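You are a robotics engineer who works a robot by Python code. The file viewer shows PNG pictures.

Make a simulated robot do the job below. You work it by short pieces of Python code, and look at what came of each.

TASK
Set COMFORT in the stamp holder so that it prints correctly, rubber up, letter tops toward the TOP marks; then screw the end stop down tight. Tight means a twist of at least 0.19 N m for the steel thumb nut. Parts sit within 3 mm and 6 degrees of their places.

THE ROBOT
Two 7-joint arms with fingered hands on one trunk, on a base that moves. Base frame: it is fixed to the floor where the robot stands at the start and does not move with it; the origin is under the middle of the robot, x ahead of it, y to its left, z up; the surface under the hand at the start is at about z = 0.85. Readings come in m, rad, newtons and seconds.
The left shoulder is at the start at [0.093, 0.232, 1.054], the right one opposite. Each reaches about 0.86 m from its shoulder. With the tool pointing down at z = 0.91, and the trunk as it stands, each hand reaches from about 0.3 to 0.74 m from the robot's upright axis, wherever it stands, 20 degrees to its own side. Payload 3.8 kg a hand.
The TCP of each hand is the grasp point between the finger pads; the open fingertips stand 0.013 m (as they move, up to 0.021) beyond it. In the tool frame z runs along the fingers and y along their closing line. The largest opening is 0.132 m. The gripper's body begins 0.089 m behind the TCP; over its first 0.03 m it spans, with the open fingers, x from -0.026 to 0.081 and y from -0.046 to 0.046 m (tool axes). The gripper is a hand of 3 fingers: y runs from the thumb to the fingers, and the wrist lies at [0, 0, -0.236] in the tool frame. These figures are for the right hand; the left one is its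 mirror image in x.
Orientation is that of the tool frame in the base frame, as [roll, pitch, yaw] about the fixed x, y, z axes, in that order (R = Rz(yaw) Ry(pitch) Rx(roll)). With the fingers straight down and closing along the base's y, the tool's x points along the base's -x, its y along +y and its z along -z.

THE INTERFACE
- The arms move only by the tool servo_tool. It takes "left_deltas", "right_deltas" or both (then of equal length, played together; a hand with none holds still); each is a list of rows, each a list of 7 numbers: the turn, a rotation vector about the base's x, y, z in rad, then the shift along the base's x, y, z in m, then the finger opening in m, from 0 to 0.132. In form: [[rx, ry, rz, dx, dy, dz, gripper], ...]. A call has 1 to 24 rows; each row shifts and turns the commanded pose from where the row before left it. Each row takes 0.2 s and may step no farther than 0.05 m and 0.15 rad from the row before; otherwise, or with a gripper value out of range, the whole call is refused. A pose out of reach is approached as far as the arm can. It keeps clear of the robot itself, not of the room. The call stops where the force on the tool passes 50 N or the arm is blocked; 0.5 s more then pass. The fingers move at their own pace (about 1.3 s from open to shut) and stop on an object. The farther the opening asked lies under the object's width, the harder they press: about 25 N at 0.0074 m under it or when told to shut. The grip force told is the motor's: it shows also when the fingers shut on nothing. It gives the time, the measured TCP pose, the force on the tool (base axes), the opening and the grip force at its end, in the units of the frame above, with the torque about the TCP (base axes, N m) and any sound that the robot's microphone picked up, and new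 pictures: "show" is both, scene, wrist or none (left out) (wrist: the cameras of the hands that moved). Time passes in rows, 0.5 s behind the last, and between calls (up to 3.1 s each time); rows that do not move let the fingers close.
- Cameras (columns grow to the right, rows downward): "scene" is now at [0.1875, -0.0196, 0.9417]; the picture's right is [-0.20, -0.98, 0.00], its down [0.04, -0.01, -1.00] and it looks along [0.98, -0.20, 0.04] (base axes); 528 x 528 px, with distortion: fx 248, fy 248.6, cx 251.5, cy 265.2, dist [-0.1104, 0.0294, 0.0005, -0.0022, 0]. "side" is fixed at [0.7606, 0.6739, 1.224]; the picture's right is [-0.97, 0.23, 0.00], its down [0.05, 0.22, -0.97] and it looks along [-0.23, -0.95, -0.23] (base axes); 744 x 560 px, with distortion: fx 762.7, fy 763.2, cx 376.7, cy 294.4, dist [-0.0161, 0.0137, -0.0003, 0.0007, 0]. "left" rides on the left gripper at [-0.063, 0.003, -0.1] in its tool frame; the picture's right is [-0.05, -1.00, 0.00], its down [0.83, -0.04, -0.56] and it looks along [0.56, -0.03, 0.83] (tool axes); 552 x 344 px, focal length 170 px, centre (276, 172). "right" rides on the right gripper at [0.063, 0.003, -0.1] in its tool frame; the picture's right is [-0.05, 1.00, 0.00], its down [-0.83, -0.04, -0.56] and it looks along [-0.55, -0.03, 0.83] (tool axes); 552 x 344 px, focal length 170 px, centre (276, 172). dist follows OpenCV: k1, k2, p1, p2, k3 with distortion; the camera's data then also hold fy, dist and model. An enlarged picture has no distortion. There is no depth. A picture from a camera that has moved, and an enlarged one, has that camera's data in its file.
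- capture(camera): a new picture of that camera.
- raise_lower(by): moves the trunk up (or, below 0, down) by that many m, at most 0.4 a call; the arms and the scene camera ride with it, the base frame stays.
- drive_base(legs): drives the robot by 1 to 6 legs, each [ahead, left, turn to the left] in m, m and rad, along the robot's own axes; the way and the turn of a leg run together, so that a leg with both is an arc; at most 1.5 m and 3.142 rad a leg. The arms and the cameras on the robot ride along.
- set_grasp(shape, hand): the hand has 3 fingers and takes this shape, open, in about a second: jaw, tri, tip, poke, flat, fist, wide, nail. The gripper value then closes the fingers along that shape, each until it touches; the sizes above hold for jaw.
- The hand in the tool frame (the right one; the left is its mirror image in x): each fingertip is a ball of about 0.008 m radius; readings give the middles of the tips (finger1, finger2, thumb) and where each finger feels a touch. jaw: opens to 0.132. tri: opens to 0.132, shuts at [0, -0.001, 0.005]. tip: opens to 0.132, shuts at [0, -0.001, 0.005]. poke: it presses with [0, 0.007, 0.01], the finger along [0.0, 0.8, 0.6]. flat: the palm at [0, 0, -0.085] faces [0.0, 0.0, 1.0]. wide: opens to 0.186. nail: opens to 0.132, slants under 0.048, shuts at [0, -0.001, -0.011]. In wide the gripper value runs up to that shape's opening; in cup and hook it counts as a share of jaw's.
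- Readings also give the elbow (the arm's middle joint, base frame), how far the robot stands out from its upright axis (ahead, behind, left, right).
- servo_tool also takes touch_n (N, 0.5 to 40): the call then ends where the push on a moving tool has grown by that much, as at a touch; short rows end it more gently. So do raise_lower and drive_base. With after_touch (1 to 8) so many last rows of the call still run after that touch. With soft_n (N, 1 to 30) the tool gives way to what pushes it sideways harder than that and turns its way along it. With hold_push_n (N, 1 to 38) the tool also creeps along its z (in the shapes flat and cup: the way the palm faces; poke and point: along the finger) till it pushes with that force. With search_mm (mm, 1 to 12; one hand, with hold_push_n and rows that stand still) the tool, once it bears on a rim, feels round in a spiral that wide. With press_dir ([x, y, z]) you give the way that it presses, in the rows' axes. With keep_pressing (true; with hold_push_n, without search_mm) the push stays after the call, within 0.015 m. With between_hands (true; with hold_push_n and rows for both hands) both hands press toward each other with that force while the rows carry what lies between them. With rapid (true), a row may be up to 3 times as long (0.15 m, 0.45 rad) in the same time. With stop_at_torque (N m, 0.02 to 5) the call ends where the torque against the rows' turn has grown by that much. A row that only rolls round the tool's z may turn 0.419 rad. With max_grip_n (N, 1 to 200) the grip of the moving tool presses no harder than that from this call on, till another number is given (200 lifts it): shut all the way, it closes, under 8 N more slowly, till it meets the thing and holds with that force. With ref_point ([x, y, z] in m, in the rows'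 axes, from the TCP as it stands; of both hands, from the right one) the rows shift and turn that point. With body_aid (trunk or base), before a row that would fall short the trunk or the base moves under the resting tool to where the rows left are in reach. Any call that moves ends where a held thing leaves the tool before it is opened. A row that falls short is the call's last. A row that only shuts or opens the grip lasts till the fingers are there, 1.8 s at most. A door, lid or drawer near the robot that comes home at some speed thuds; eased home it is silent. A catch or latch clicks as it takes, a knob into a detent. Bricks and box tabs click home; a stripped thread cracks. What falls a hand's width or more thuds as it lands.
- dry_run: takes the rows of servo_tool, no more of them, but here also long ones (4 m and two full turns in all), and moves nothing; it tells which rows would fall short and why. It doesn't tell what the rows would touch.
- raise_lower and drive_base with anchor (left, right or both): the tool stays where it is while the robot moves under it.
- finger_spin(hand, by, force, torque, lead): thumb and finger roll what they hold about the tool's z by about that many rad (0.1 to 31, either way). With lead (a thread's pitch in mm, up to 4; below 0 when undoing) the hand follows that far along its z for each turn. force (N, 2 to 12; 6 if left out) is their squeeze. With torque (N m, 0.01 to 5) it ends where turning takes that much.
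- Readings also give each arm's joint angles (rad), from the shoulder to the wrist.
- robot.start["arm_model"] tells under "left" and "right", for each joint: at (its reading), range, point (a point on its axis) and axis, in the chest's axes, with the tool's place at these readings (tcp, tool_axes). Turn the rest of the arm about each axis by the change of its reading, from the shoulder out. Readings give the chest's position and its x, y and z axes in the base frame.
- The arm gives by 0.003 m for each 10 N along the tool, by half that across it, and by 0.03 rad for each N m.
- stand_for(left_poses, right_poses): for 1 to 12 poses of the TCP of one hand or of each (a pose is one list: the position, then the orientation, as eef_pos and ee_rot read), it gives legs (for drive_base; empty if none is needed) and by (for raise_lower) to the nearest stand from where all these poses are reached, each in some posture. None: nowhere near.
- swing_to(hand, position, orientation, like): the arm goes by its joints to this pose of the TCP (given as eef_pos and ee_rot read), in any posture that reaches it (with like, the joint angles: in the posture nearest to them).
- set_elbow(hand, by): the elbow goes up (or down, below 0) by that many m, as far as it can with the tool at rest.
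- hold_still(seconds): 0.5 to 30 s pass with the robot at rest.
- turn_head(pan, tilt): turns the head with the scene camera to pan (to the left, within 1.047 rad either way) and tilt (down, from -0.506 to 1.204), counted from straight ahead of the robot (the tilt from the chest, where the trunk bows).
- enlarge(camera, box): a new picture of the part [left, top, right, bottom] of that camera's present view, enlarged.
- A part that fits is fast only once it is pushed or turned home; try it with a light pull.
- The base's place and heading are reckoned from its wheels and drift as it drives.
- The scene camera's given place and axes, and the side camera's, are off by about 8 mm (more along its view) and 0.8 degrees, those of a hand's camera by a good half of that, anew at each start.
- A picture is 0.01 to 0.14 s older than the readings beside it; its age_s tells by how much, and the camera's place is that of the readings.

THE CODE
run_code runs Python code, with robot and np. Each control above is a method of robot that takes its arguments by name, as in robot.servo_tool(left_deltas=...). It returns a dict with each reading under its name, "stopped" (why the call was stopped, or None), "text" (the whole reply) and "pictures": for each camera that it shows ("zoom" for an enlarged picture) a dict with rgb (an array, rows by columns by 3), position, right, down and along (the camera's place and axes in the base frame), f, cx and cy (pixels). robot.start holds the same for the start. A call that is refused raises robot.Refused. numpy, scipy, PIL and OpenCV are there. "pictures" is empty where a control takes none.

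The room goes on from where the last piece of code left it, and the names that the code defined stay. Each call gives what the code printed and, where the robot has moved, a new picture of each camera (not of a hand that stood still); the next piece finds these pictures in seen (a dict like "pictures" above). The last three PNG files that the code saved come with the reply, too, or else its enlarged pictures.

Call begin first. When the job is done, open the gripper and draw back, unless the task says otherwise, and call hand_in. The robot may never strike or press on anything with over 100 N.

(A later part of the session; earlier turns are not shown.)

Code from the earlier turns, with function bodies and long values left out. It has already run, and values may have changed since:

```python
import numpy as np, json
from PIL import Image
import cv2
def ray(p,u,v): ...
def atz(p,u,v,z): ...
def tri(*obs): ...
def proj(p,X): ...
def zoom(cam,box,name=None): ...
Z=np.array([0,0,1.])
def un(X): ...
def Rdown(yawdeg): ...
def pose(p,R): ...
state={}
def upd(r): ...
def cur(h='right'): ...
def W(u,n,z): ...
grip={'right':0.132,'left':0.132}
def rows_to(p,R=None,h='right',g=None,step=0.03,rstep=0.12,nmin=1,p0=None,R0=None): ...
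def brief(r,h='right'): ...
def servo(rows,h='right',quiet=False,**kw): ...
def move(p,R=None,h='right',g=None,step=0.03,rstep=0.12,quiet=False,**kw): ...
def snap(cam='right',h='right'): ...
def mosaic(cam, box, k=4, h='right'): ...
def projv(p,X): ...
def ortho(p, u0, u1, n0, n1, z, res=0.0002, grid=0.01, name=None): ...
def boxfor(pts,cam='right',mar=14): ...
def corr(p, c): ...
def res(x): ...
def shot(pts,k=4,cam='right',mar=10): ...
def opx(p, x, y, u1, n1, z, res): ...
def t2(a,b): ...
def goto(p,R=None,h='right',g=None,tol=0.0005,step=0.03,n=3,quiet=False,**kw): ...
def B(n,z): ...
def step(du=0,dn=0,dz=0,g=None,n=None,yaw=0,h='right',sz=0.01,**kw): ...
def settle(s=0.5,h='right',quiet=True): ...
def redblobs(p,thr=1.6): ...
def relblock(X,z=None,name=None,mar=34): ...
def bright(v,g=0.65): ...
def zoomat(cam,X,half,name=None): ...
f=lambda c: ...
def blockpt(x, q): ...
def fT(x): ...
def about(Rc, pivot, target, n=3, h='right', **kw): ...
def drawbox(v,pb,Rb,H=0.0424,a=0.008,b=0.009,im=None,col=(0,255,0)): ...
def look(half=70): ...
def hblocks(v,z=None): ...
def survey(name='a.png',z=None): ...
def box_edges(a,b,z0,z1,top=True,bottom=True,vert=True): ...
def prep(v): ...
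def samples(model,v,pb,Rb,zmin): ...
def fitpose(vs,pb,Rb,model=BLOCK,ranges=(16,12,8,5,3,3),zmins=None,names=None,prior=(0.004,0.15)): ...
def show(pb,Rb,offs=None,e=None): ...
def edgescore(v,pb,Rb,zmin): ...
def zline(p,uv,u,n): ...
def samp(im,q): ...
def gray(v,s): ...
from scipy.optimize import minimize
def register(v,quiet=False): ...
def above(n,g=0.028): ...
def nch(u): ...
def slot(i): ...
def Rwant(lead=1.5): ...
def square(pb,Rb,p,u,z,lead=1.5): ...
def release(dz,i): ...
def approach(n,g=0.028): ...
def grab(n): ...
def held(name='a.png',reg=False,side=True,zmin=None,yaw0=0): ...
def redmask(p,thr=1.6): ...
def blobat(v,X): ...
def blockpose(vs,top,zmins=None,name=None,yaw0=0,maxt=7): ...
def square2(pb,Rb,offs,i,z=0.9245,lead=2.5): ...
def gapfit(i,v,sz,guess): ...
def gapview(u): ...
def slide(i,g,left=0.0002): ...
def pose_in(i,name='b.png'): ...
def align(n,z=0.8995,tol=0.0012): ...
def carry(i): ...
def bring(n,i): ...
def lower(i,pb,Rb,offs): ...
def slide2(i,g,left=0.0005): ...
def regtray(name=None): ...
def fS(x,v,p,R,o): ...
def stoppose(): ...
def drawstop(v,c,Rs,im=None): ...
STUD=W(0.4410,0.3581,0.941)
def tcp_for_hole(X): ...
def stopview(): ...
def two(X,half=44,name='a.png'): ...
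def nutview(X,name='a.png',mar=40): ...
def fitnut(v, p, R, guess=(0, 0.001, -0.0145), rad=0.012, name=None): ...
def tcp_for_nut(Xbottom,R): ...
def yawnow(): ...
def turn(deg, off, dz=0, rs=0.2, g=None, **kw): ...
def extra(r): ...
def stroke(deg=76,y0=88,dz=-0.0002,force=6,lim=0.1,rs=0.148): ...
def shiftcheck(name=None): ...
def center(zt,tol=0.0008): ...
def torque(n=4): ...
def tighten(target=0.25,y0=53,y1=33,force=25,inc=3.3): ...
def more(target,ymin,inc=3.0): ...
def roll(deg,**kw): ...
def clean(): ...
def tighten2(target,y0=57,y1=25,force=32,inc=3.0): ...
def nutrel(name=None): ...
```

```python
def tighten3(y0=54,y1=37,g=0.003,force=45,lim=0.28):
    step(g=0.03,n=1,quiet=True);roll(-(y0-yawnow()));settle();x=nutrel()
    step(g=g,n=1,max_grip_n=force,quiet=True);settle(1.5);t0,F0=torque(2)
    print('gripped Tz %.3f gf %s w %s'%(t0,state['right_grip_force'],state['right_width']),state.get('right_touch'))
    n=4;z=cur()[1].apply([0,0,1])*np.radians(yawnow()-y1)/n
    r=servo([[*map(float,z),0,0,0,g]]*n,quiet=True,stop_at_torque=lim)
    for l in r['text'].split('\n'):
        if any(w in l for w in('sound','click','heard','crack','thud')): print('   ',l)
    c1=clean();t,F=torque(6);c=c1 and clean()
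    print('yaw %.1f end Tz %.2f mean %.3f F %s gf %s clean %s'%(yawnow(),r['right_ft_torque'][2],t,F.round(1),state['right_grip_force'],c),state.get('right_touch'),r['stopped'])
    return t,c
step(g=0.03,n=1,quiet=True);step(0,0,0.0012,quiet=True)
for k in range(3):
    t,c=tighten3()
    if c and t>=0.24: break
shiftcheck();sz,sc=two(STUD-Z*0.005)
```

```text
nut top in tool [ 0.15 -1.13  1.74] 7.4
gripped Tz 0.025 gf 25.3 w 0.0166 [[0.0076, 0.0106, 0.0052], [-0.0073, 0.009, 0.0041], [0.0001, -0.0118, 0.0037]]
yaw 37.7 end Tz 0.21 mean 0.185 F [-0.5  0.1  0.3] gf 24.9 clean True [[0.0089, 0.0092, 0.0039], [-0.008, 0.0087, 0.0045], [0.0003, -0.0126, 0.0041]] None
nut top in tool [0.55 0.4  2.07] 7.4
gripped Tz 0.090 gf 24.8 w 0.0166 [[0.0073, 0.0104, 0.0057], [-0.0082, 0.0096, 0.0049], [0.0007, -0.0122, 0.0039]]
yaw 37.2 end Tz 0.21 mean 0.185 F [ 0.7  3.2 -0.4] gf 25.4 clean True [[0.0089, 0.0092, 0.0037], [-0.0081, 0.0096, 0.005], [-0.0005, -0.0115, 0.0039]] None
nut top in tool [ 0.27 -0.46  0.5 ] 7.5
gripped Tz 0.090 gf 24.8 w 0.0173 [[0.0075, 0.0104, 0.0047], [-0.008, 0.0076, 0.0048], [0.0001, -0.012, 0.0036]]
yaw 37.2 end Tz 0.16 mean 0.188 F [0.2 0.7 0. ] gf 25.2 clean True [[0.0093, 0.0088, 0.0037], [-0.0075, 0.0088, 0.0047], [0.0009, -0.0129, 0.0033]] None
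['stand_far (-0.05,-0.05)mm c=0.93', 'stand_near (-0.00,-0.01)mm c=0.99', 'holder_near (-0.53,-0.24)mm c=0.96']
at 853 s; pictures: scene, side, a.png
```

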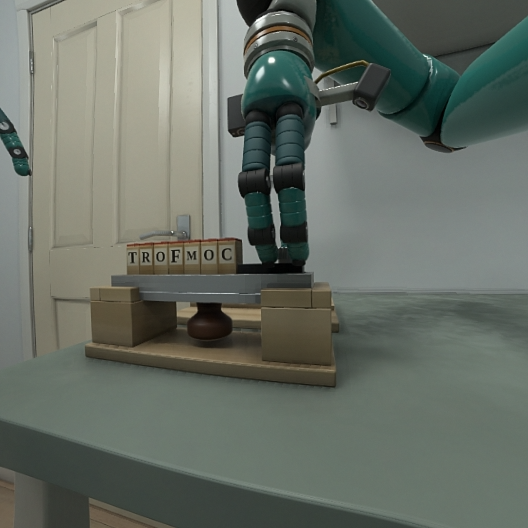

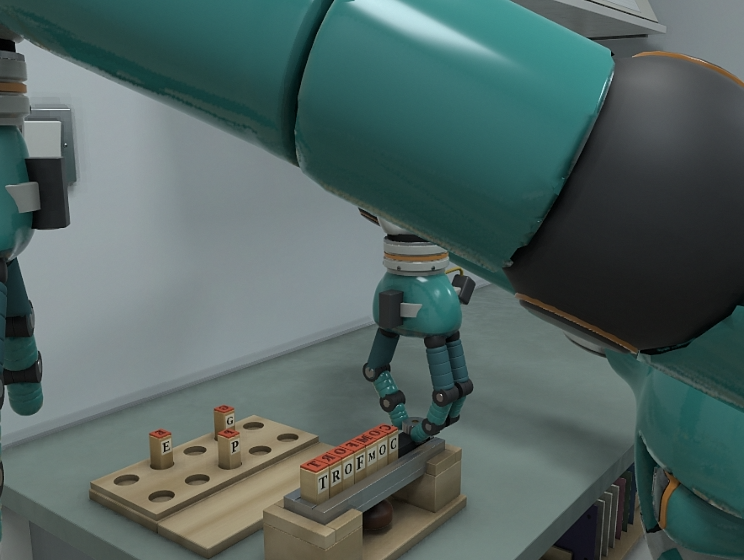

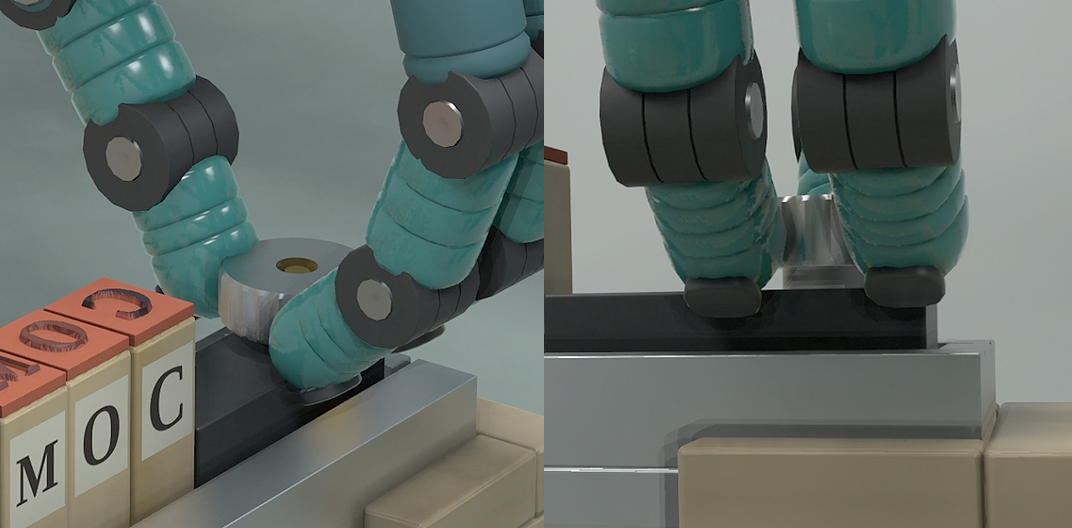

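```python
def torque2(n=6):
    T=[];F=[];C=[]
    for i in range(n):
        r=upd(robot.servo_tool(right_deltas=[[0,0,0,0,0,0,grip['right']]]));T.append(r['right_ft_torque'][2]);F.append(r['right_contact_force'])
        t=r.get('right_touch') or [None]*3;C.append([x if x is not None else [np.nan]*3 for x in t])
    return float(np.mean(T)),un(np.mean(F,0)),np.mean(C,0)*1000
def knurl():
    # unwrap the nut's side as the hand camera sees it, in room angles
    x=nutrel();p,R=cur();c=p+R.apply(x[:3]);v=shot([c],6,mar=40)
    a0=np.degrees(np.arctan2(*(v['position']-c)[1::-1]));an=np.radians(np.arange(-50,50,0.25)+round(a0/5)*5)
    aa,zz=np.meshgrid(an,np.arange(0,0.0115,0.0001));X=c+np.stack([0.012*np.cos(aa),0.012*np.sin(aa),-zz],-1);q=projv(v,X).astype(np.float32)
    im=cv2.remap(bright(v,0.5),q[...,0],q[...,1],cv2.INTER_CUBIC);cv2.putText(im,f'{round(a0/5)*5}',(2,12),0,0.4,(255,255,0),1)
    for k in range(0,400,20): cv2.line(im,(k,0),(k,4),(255,255,0),1)
    return x,im
step(g=0.03,n=1,quiet=True);roll(-(50-yawnow()));settle()
for i in range(5):
    x=nutrel();p,R=cur();e=R.apply(x[:3]-np.array([0,0.0005,0.0042]))
    if np.linalg.norm(e[:2])<0.0013 and abs(e[2])<0.0006: break
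    d=0.4*e;d[2]=0.7*e[2]
    r=servo([[0,0,0,*map(float,d),grip['right']]],quiet=True,touch_n=3);settle()
x,k0=knurl();Image.fromarray(k0).resize((800,230)).save('b.png')
step(g=0.0,n=1,max_grip_n=25,quiet=True);settle(1.5)
def rollon(target,ymin,first=10,inc=3):
    d=first
    while True:
        r=roll(d);d=inc
        for l in r['text'].split('\n'):
            if any(w in l for w in('sound','click','heard','crack','thud')): print('   ',l)
        t,F,C=torque2(5);print('yaw %.1f Tz %.3f F %s gf %s touch'%(yawnow(),t,F.round(1),state['right_grip_force']),C.round(1).tolist())
        if t>=target or yawnow()<ymin+1.5 or r['stopped'] or np.isnan(C).any(): return t
t=rollon(0.25,14);shiftcheck();sz,sc=two(STUD-Z*0.005)
```

```text
nut top in tool [-1.34 -0.39  1.67] 7.4
nut top in tool [ 0.33 -0.14  4.84] 7.3
nut top in tool [ 0.32 -0.13  4.9 ] 7.3
nut top in tool [ 1.   -0.05  4.57] 7.3
nut top in tool [ 0.98 -0.05  4.6 ] 7.3
yaw 39.8 Tz 0.124 F [-2.3  1.7 -0. ] gf 25.5 touch [[9.1, 10.0, 4.1], [-7.9, 9.2, 4.0], [0.1, -11.2, 2.8]]
yaw 37.1 Tz 0.122 F [-1.1  4.   0.3] gf 25.2 touch [[9.1, 10.1, 4.3], [-7.2, 10.1, 3.8], [0.2, -12.1, 3.2]]
yaw 34.1 Tz 0.194 F [0.1 3.2 0.4] gf 25.6 touch [[8.9, 9.9, 4.0], [-8.0, 10.0, 6.0], [-0.0, -10.7, 3.0]]
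yaw 31.6 Tz 0.276 F [-1.6  1.2  0.4] gf 25.1 touch [[9.0, 10.0, 4.3], [-11.0, 11.2, 7.9], [0.8, -10.9, 2.8]]
['stand_far (-0.06,-0.06)mm c=0.93', 'stand_near (-0.00,-0.01)mm c=0.99', 'holder_near (-0.54,-0.24)mm c=0.96']
at 870 s; pictures: scene, right, side, b.png, a.png
```

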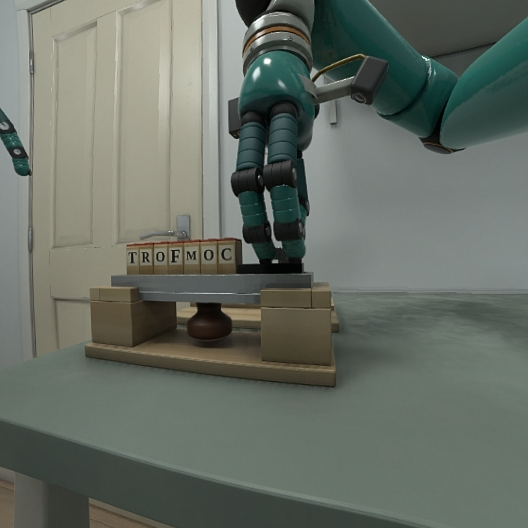

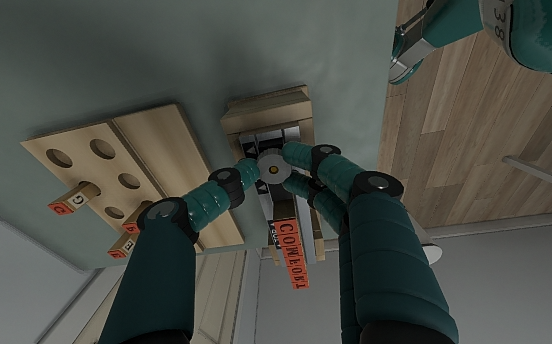

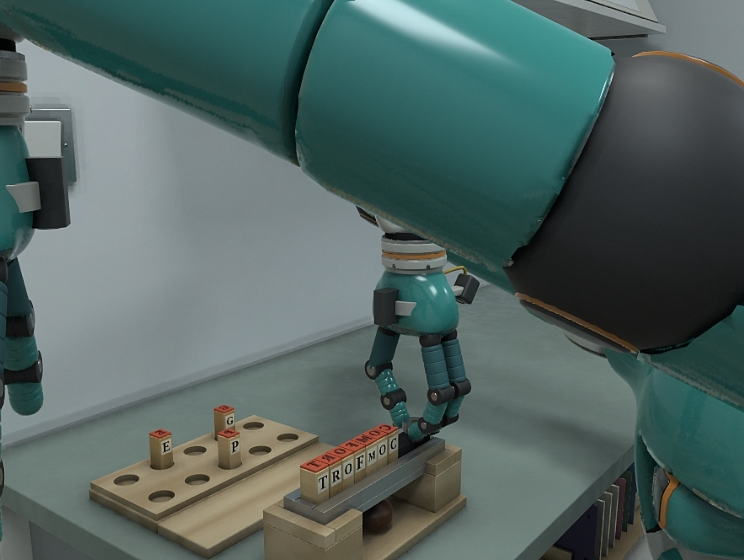

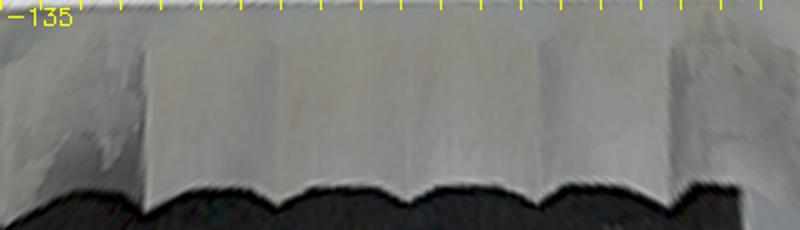

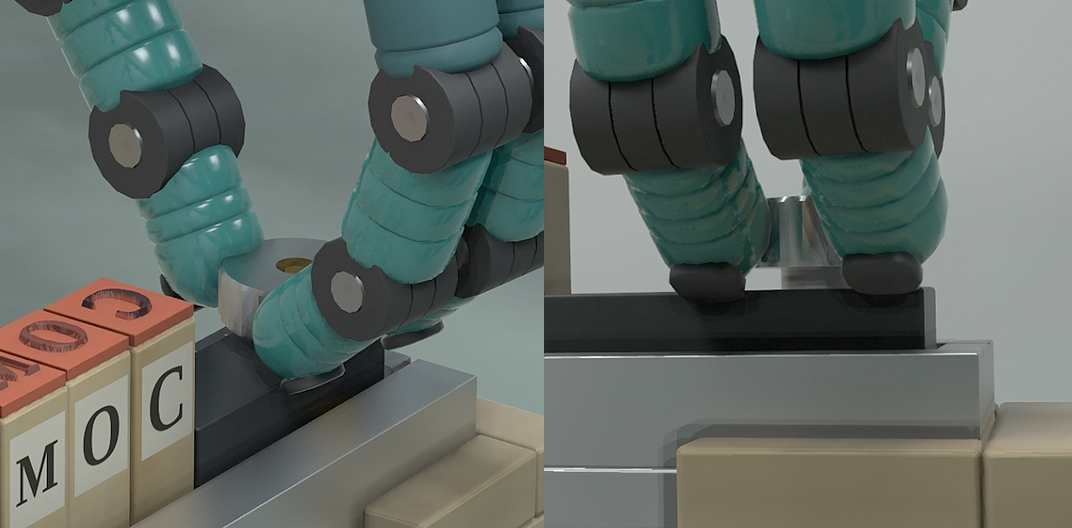

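```python
step(g=0.03,n=1,quiet=True);roll(-(50-yawnow()));settle()
for i in range(5):
    x=nutrel();p,R=cur();e=R.apply(x[:3]-np.array([0,0.0003,0.0068]))
    if np.linalg.norm(e[:2])<0.0013 and abs(e[2])<0.0005: break
    d=0.4*e;d[2]=0.7*e[2]
    r=servo([[0,0,0,*map(float,d),grip['right']]],quiet=True,touch_n=3);settle()
x,k1=knurl();Image.fromarray(np.vstack([k0,k1])).resize((800,460)).save('b.png')
step(g=0.0,n=1,max_grip_n=25,quiet=True);settle(1.5);print(torque2(4))
sz,sc=two(STUD-Z*0.005)
```

```text
nut top in tool [0.4  2.36 1.9 ] 7.4
nut top in tool [-0.92  0.48  4.87] 7.4
nut top in tool [ 0.31 -0.71  5.63] 7.3
nut top in tool [ 0.28 -0.7   5.74] 7.3
nut top in tool [-0.14  0.05  8.08] 7.3
nut top in tool [-0.52 -0.7   7.27] 7.3
(-0.0125, array([-0.9954, -0.0194,  7.575 ]), array([[  7.05 ,  10.275,  10.775],
       [ -7.125,   8.225,  12.525],
       [  0.15 , -13.05 ,  11.   ]]))
at 882 s; pictures: scene, right, side, b.png, a.png
```

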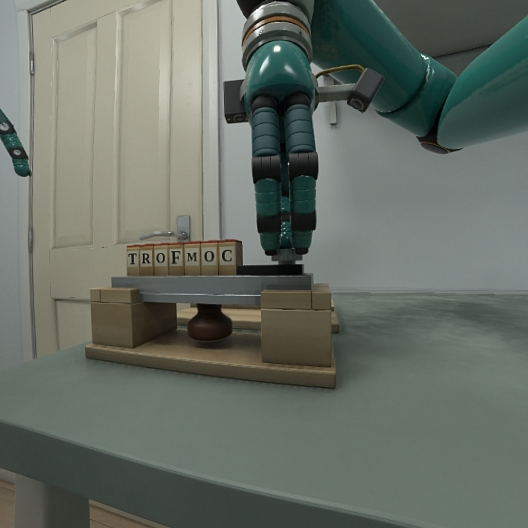

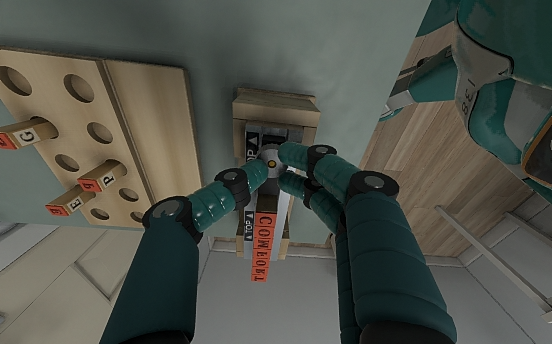

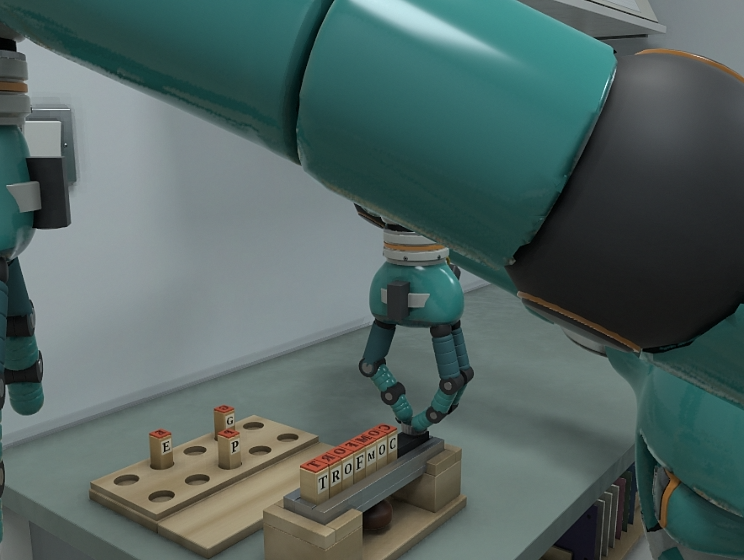

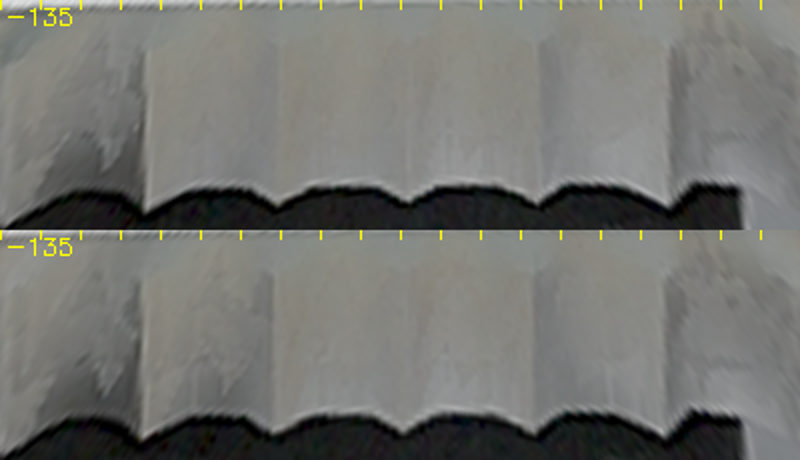

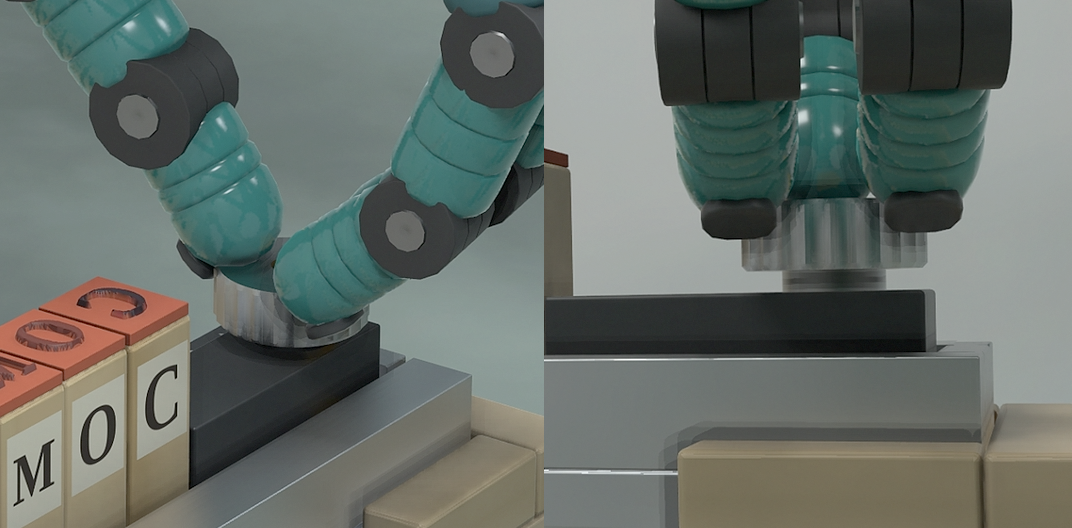

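```python
def setheight(zt,y=50,xy=(0,0.0003)):
    step(g=0.03,n=1,quiet=True);roll(-(y-yawnow()));settle()
    for i in range(6):
        x=nutrel();p,R=cur();e=R.apply(x[:3]-np.array([*xy,zt]))
        if np.linalg.norm(e[:2])<0.0013 and abs(e[2])<0.0008: break
        d=0.4*e;d[2]=0.6*e[2]
        r=servo([[0,0,0,*map(float,d),grip['right']]],quiet=True,touch_n=3);settle()
setheight(0.001,y=52)
for g in(0.012,0.009,0.006,0.003,0.0):
    r=step(g=g,n=3,max_grip_n=200,quiet=True);settle(1.0);print(g,state['right_grip_force'],state['right_width'],state['right_ft_torque'],state['right_contact_force'])
print('\n'.join(l for l in r['text'].split('\n') if not l.startswith('left')))
```

```text
nut top in tool [-0.91  0.19  6.18] 7.5
nut top in tool [ 0.46 -0.11  5.87] 7.5
nut top in tool [-0.81 -0.4  -0.97] 7.4
nut top in tool [-0.25  0.79  2.74] 7.5
nut top in tool [0.11 0.08 2.15] 7.4
nut top in tool [-0.1   0.08  2.66] 7.4
0.012 19.1 0.0177 [0.02, 0.09, 0.02] [2.7, -0.5, 0.9]
0.009 25.2 0.0166 [0.01, 0.09, 0.05] [2.5, 0.3, 1.1]
0.006 25.1 0.0166 [0.02, 0.11, 0.04] [2.7, -1.5, 0.6]
0.003 24.9 0.0166 [-0.02, 0.14, 0.06] [2.2, -1.1, 1.3]
0.0 25.2 0.0166 [0.0, 0.15, 0.05] [2.6, 0.2, 0.4]
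t: 899.9
right_eef_pos: [0.5706, 0.0096, 0.9407]
right_ee_rot: [3.132, -0.013, -2.227]
right_contact_force: [2.5, -0.5, 1.5]
right_mean force: [2.39, -0.23, 0.74]
right_ft_torque: [-0.02, 0.09, 0.07]
right_width: 0.0166
right_grip_force: 24.5
right_shape: tip
right_fingertips: [[0.0119, 0.0144, 0.0041], [-0.0122, 0.0126, 0.0055], [-0.0002, -0.0158, 0.0025]]
right_touch: [[0.0108, 0.0112, 0.0085], [-0.0082, 0.0096, 0.0054], [0.0012, -0.0105, 0.0051]]
right_joint angles: [2.126, 1.48, -1.005, 2.417, 2.1, -1.691, -0.988]
right_elbow: [0.5244, -0.2809, 1.1292]
right joints allow a turn about the tool's z of: [4.014, -2.094]
trunk travel left (down, up): [-0.333, 0.148]
robot x, y, heading: [0.2404, 0.1999, 0.005]
stands out: [0.707, 0.281, 0.31, 0.548]
chest position: [0.291, 0.2005, 1.0326]
chest axes: [[0.8627, 0.0033, -0.5057], [-0.0038, 1.0, 0.0], [0.5057, 0.0019, 0.8627]]
head pan, tilt: [-0.6, -0.002]
at 901 s; pictures: scene, right, side, 2290_zoom.png, 2295_zoom.png, 2296_zoom.png
```

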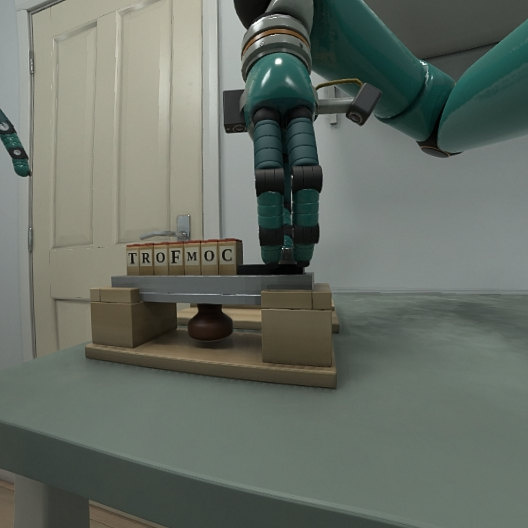

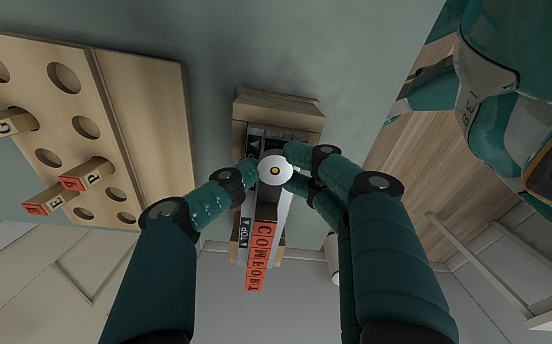

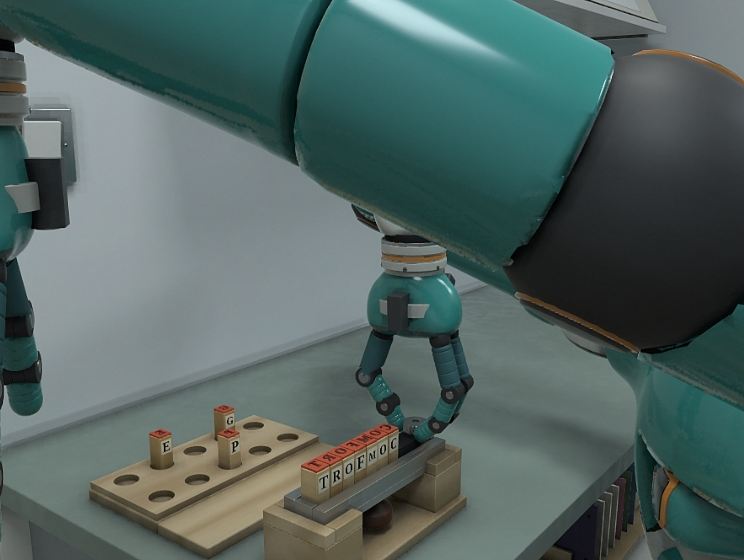

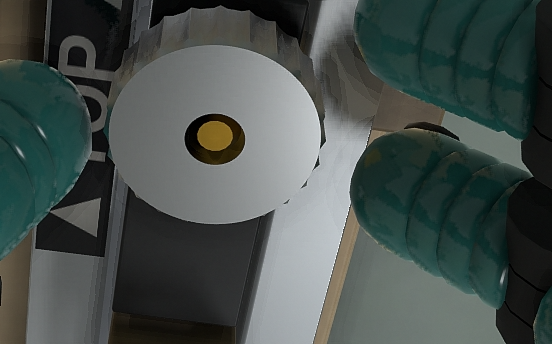

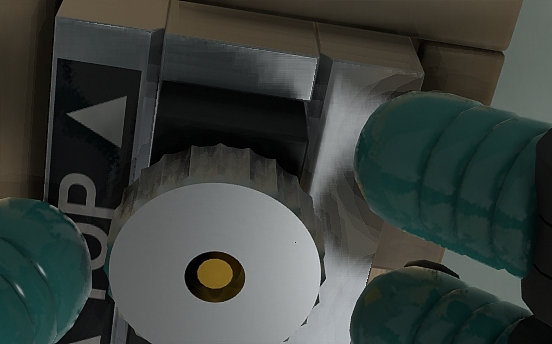

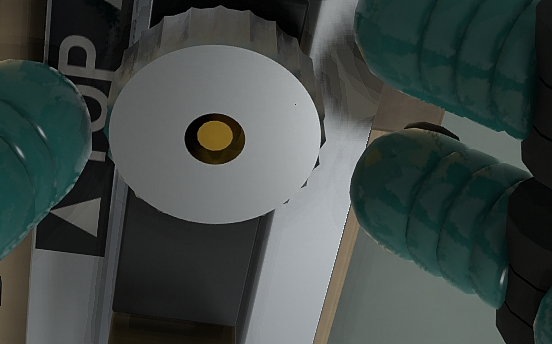

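```python
def phase(im,a0):
    g=cv2.cvtColor(im,cv2.COLOR_RGB2GRAY).astype(float)[80:115,50:350]
    thr=0.5*(np.percentile(g[:8],50)+np.percentile(g[-3:],20));prof=np.clip((g-thr)/20+0.5,0,1).sum(0)
    an=np.arange(-50,50,0.25)[50:350]+a0;prof=prof-np.polyval(np.polyfit(an,prof,2),an);w=np.hanning(len(an))
    c=np.sum(w*prof*np.exp(1j*np.radians(22*an)));return np.degrees(np.angle(c))/22,abs(c)/w.sum()
def knurl():
    x=nutrel();p,R=cur();c=p+R.apply(x[:3]);v=shot([c],6,mar=40)
    an=np.radians(np.arange(-50,50,0.25)-135)
    aa,zz=np.meshgrid(an,np.arange(0,0.0115,0.0001));X=c+np.stack([0.012*np.cos(aa),0.012*np.sin(aa),-zz],-1);q=projv(v,X).astype(np.float32)
    im=cv2.remap(bright(v,0.5),q[...,0],q[...,1],cv2.INTER_CUBIC);return x,im
PER=360/22
print(phase(k0,-135),phase(k1,-135))
ph=[phase(k1,-135)[0]];adv=[0.0];ks=[k1]
def track():
    x,k=knurl();p_,a=phase(k,-135);d=-(p_-ph[-1]);d=(d+3)%PER-3;ph.append(p_);adv.append(adv[-1]+d);ks.append(k)
    print('   knurl %.1f (amp %.1f) advance %.1f total %.1f'%(p_,a,d,adv[-1]));return x
step(g=0.03,n=1,quiet=True)
move(cur()[0],Rdown(53),quiet=True);settle();track()
def trystroke(xoff,zt=0.0008,y0=53,y1=36,parts=(5,4,4,4)):
    x=nutrel();p,R=cur();e=R.apply(x[:3]-np.array([xoff,0.0,zt]))
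    if np.linalg.norm(e)>0.0008: servo([[0,0,0,*map(float,0.55*e),grip['right']]],quiet=True,touch_n=3);settle();nutrel()
    step(g=0.0,n=1,max_grip_n=200,quiet=True);settle(1.0)
    for d in parts:
        r=servo([[0,0,-float(np.radians(d)),0,0,0,0.0]],quiet=True)
        for l in r['text'].split('\n'):
            if any(w in l for w in('sound','click','heard','crack','thud')): print('   ',l)
        t,F,C=torque2(4);print('   yaw %.1f Tz %.3f F %s touch z %s'%(yawnow(),t,F.round(1),C[:,2].round(1)))
    step(g=0.03,n=1,quiet=True);servo([[0,0,float(np.radians(sum(parts)/3)),0,0,0,0.03]]*3,quiet=True);settle();track()
for xo in(-0.002,-0.001,-0.003):
    print('offset',xo);trystroke(xo)
Image.fromarray(np.vstack(ks)).save('a.png');shiftcheck()
```

```text
(np.float64(-3.339928518619804), np.float64(1.7071663795986682)) (np.float64(-3.8357007601192232), np.float64(1.9288582657987199))
nut top in tool [-1.25  1.78  0.56] 7.5
   knurl -4.4 (amp 1.4) advance 0.6 total 0.6
offset -0.002
nut top in tool [-1.2   1.81  0.52] 7.5
nut top in tool [-1.46 -0.54 -0.38] 7.5
   yaw 47.9 Tz -0.025 F [-1.1  1.4  3.1] touch z [11.  4.  3.]
   yaw 44.0 Tz 0.043 F [0.7 0.3 0.1] touch z [9.1 3.8 3. ]
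   yaw 40.0 Tz 0.138 F [0.3 0.7 0.1] touch z [7.4 4.  3. ]
   yaw 36.2 Tz 0.100 F [2.  0.8 0.6] touch z [4.4 5.2 3. ]
nut top in tool [-1.19  0.33  1.36] 7.5
   knurl -5.0 (amp 1.5) advance 0.6 total 1.2
offset -0.001
nut top in tool [-1.14  0.33  1.29] 7.5
   yaw 48.1 Tz 0.112 F [0.6 3.1 0.6] touch z [5.3 4.9 4.3]
   yaw 44.2 Tz 0.103 F [-0.2  2.8 -0.2] touch z [4.8 4.9 3.7]
   yaw 40.1 Tz 0.143 F [ 0.6  2.6 -0. ] touch z [4.9 4.8 4.2]
   yaw 36.1 Tz 0.232 F [-0.5  1.3  0.1] touch z [ 5.  13.   4.1]
nut top in tool [ 0.57 -1.54  1.32] 7.5
   knurl -5.0 (amp 1.6) advance -0.0 total 1.2
offset -0.003
nut top in tool [ 0.55 -1.55  1.37] 7.5
nut top in tool [-1.98 -0.33  0.28] 7.4
   yaw 47.9 Tz 0.043 F [0.8 0.1 1. ] touch z [12.   5.2  3.9]
   yaw 43.9 Tz 0.025 F [ 0.9 -0.4  2.2] touch z [11.7  5.1  3.8]
   yaw 40.1 Tz 0.113 F [0.9 0.8 2.9] touch z [9.8 5.2 3.6]
   yaw 36.2 Tz 0.188 F [1.  2.1 1.6] touch z [9.3 5.  3.1]
nut top in tool [-2.62  0.88  1.1 ] 7.5
   knurl -5.7 (amp 1.3) advance 0.7 total 1.9
['stand_far (-0.03,-0.04)mm c=0.94', 'stand_near (-0.00,-0.01)mm c=0.99', 'holder_near (-0.05,-0.05)mm c=0.95']
at 942 s; pictures: scene, right, side, a.png
```

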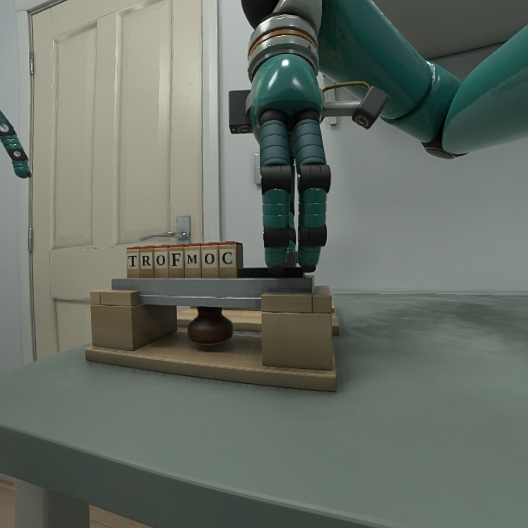

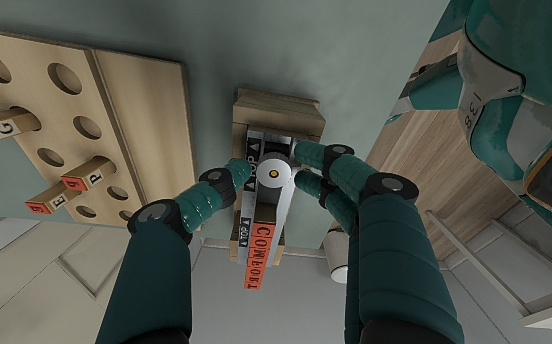

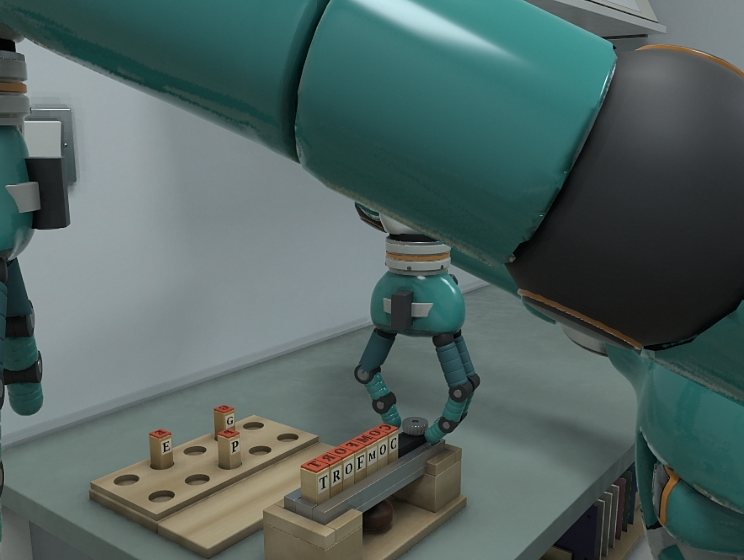

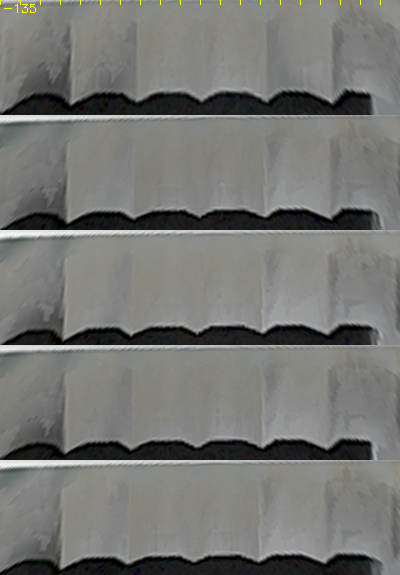

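```python
def rz(d,g=None):
    n=max(1,int(np.ceil(abs(d)/8)));g=grip['right'] if g is None else g
    r=servo([[0,0,-float(np.radians(d/n)),0,0,0,g]]*n,quiet=True)
    for l in r['text'].split('\n'):
        if any(w in l for w in('sound','click','heard','crack','thud')): print('   ',l)
    return r
def trystroke(xoff,zt=0.0015,y0=42,parts=(6,4,3,3,3,3),stop=0.3):
    rz(yawnow()-y0,0.03);settle()
    for i in range(3):
        x=nutrel();p,R=cur();e=R.apply(x[:3]-np.array([xoff,0.0,zt]))
        if np.linalg.norm(e)<0.0012: break
        servo([[0,0,0,*map(float,0.5*e),grip['right']]],quiet=True,touch_n=3);settle()
    step(g=0.0,n=1,max_grip_n=200,quiet=True);settle(1.0)
    for d in parts:
        rz(d);t,F,C=torque2(4);print('   yaw %.1f Tz %.3f F %s touch'%(yawnow(),t,F.round(1)),C.round(1).tolist())
        if t>stop or np.abs(F).max()>14: break
    step(g=0.03,n=1,quiet=True);rz(yawnow()-50);settle();track()
trystroke(-0.003);shiftcheck()
Image.fromarray(np.vstack(ks[-3:])).save('a.png')
```

```text
nut top in tool [-1.65  0.11  0.66] 7.4
nut top in tool [-1.67  0.12  0.83] 7.4
nut top in tool [-5.05  0.17  1.69] 7.4
   yaw 36.5 Tz 0.203 F [-1.8  2.2  1.1] touch [[6.8, 10.0, 4.5], [-9.3, 10.7, 5.2], [-0.3, -11.3, 3.8]]
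   yaw 32.8 Tz 0.295 F [-2.3  1.6  0.7] touch [[7.0, 9.8, 3.5], [-8.8, 10.7, 4.8], [-0.2, -10.8, 4.1]]
   yaw 29.5 Tz 0.175 F [-3.2  1.1  0.8] touch [[6.6, 10.2, 4.1], [-8.7, 11.9, 5.2], [-0.9, -11.0, 3.8]]
   yaw 26.3 Tz 0.072 F [-6.2 -0.1  0.2] touch [[6.9, 8.7, 4.4], [-10.2, 11.7, 5.2], [-2.0, -11.4, 3.6]]
   yaw 23.5 Tz 0.125 F [-6.4  0.4  0.6] touch [[7.0, 7.6, 4.3], [-10.0, 12.2, 5.2], [-2.0, -10.8, 4.1]]
   yaw 20.6 Tz 0.180 F [-6.9 -0.6  0.1] touch [[7.0, 7.6, 4.2], [-10.0, 11.9, 4.9], [-1.1, -10.2, 3.6]]
nut top in tool [-3.26  0.4   1.41] 7.5
   knurl -6.3 (amp 1.3) advance 0.6 total 2.5
['stand_far (-0.03,-0.03)mm c=0.94', 'stand_near (-0.00,-0.00)mm c=0.99', 'holder_near (-0.70,-0.21)mm c=0.92']
at 963 s; pictures: scene, right, side, a.png
```

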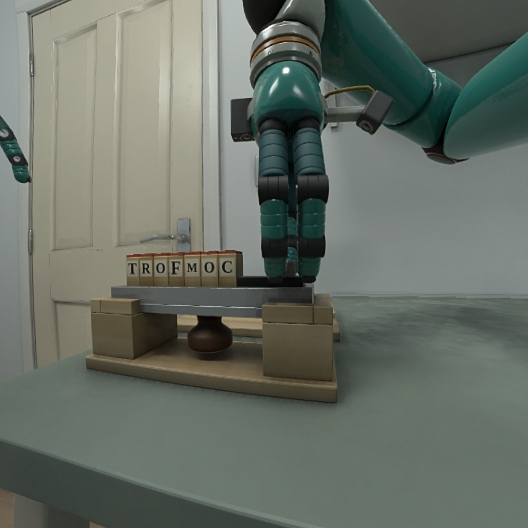

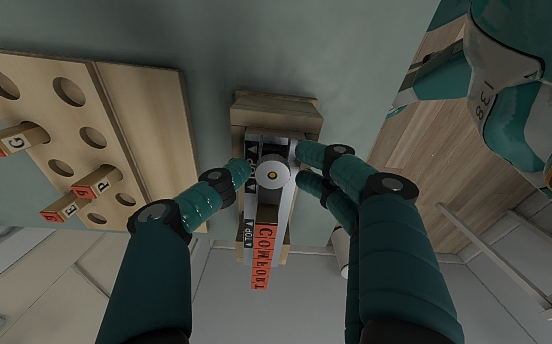

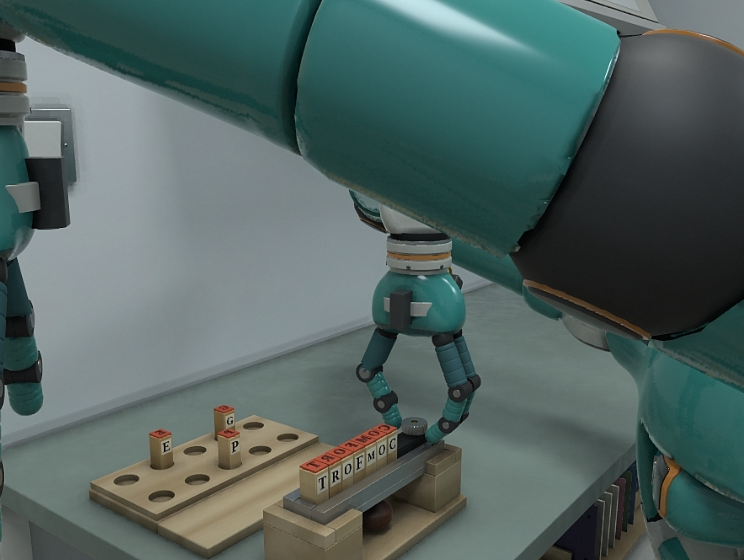

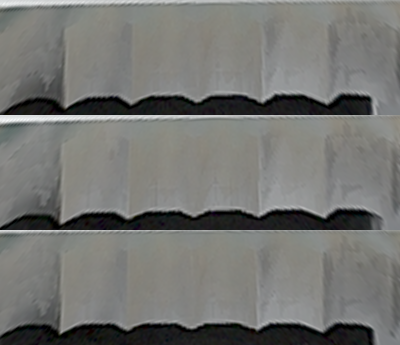

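```python
print(cur(), yawnow())
two(STUD)
```

```text
(array([0.5681, 0.0071, 0.941 ]), Rotation.from_matrix(array([[-0.6489, -0.7608,  0.0054],
                            [-0.7608,  0.6489,  0.0072],
                            [-0.009 ,  0.0006, -1.    ]]))) 49.53781565356631
at 963 s; pictures: a.png
```

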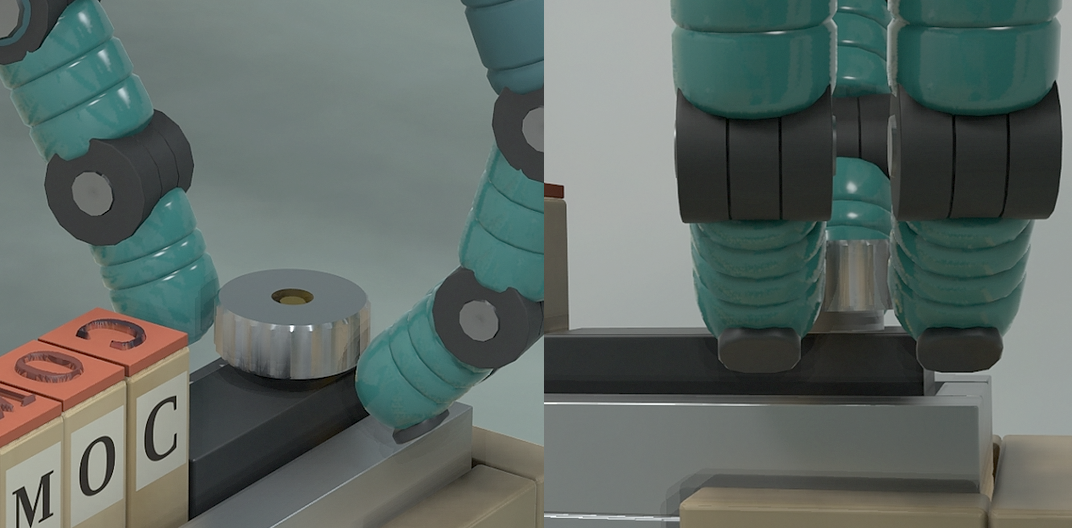

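```python
trystroke(-0.003,stop=0.28)
print(shiftcheck())
two(STUD)
```

```text
nut top in tool [-4.7   1.18  2.22] 7.5
nut top in tool [-1.73 -0.    1.6 ] 7.5
nut top in tool [-3.34  0.7  -1.12] 7.3
   yaw 36.2 Tz 0.145 F [-2.8  0.7 -0. ] touch [[8.2, 7.9, 5.5], [-9.3, 9.8, 5.0], [-0.1, -12.0, 2.9]]
   yaw 32.5 Tz 0.280 F [-1.5  0.1  0. ] touch [[7.8, 7.8, 5.6], [-9.2, 10.1, 4.7], [0.3, -12.3, 3.0]]
   yaw 29.3 Tz 0.160 F [-2.8  0.3  0.1] touch [[7.4, 8.0, 6.0], [-9.4, 10.8, 5.0], [-0.9, -11.8, 2.9]]
   yaw 26.1 Tz 0.065 F [-5.2  0.1 -0.2] touch [[7.4, 7.0, 6.6], [-9.6, 10.8, 5.1], [-2.0, -11.6, 2.7]]
   yaw 23.3 Tz 0.107 F [-5.8  0.6  0.2] touch [[6.3, 7.0, 5.6], [-9.9, 10.9, 5.3], [-2.1, -11.9, 2.8]]
   yaw 20.7 Tz 0.170 F [-6.3 -0.9  0.3] touch [[6.1, 6.4, 4.9], [-10.5, 11.2, 4.9], [-2.1, -12.2, 3.0]]
nut top in tool [-1.89 -0.6   1.59] 7.4
   knurl -7.0 (amp 1.4) advance 0.6 total 3.2
['stand_far (-0.03,-0.03)mm c=0.94', 'stand_near (-0.00,-0.00)mm c=0.99', 'holder_near (-0.71,-0.20)mm c=0.91']
None
at 984 s; pictures: scene, side, a.png
```

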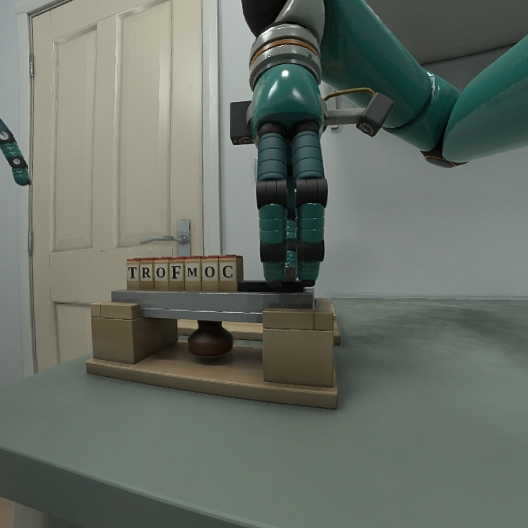

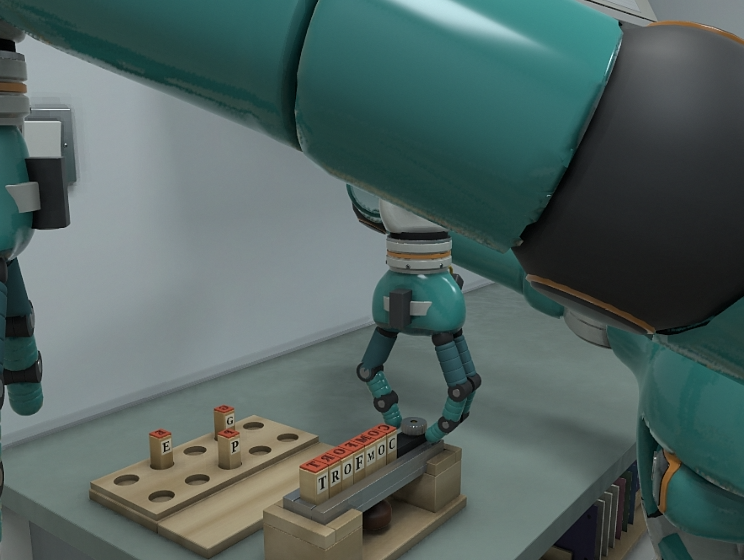

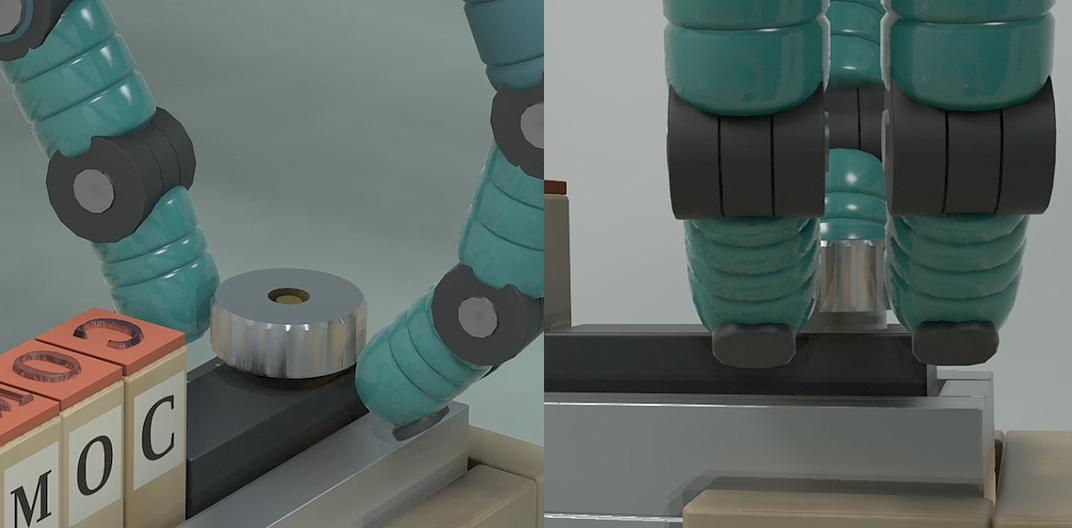

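```python
step(g=0.036,n=2,quiet=True)
r=step(0,0,0.06,sz=0.008,touch_n=3)
settle()
print(shiftcheck())
two(STUD)
```

```text
t=987.5 right un=[0.4396 0.3585 1.0019] dR=[ 0.59 -0.14  8.91] F=[-0.1  0.1 -0.2] T=[ 0.006 -0.008  0.03 ] w=0.0349 gf=0.1 stop=None
['stand_far (-0.05,-0.05)mm c=0.94', 'stand_near (-0.00,-0.00)mm c=0.99', 'holder_near (-0.71,-0.20)mm c=0.91']
None
at 988 s; pictures: scene, right, side, a.png
```

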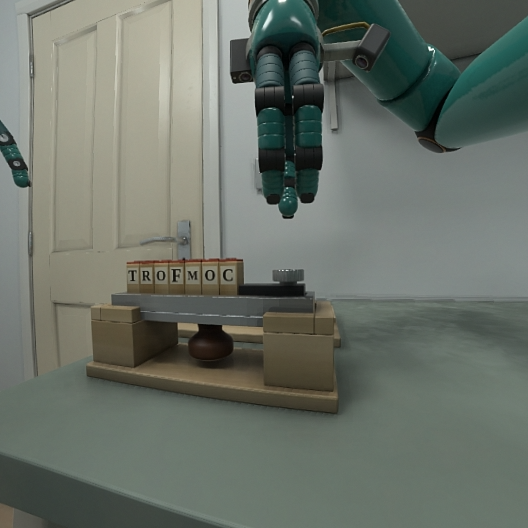

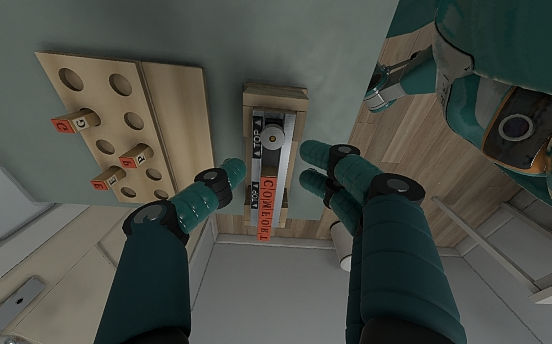

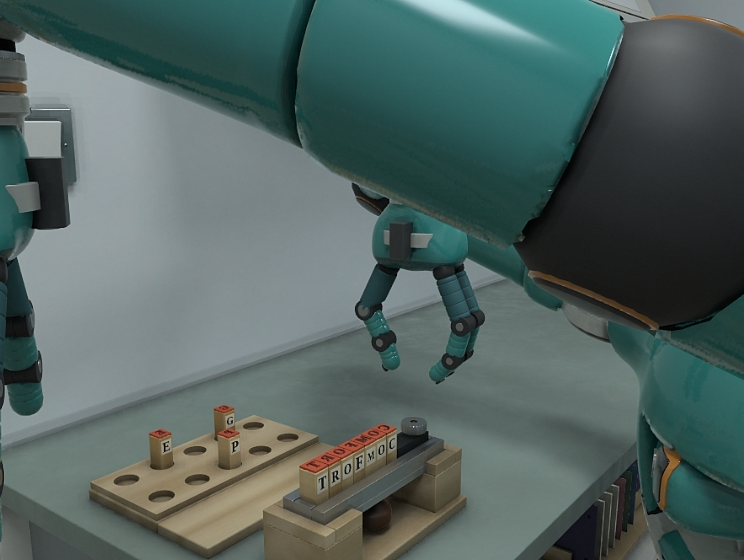

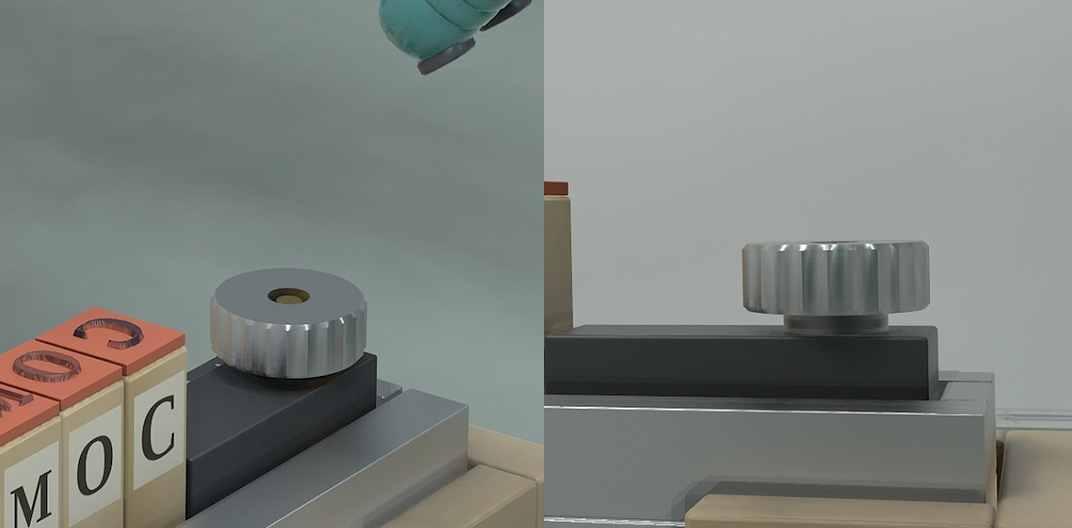

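```python
step(0.05,0,0.0,g=0.09,sz=0.02,quiet=True);settle()
pts=[W(u,n,z) for u in (0.42,0.61) for n in (0.335,0.385) for z in (0.92,0.95)]
v=shot(pts,6,mar=10)
im=ortho(v,0.42,0.61,0.333,0.388,0.950,res=0.00018,grid=0)
Image.fromarray(np.vstack([im,im[:,::-1]])).save('top.png')
zoomat('scene',W(0.52,0.35,0.935),115,'sc.png')
zoomat('side',W(0.52,0.35,0.935),110,'sd.png')
```

```text
at 990 s; pictures: scene, right, side, top.png, sc.png, sd.png
```

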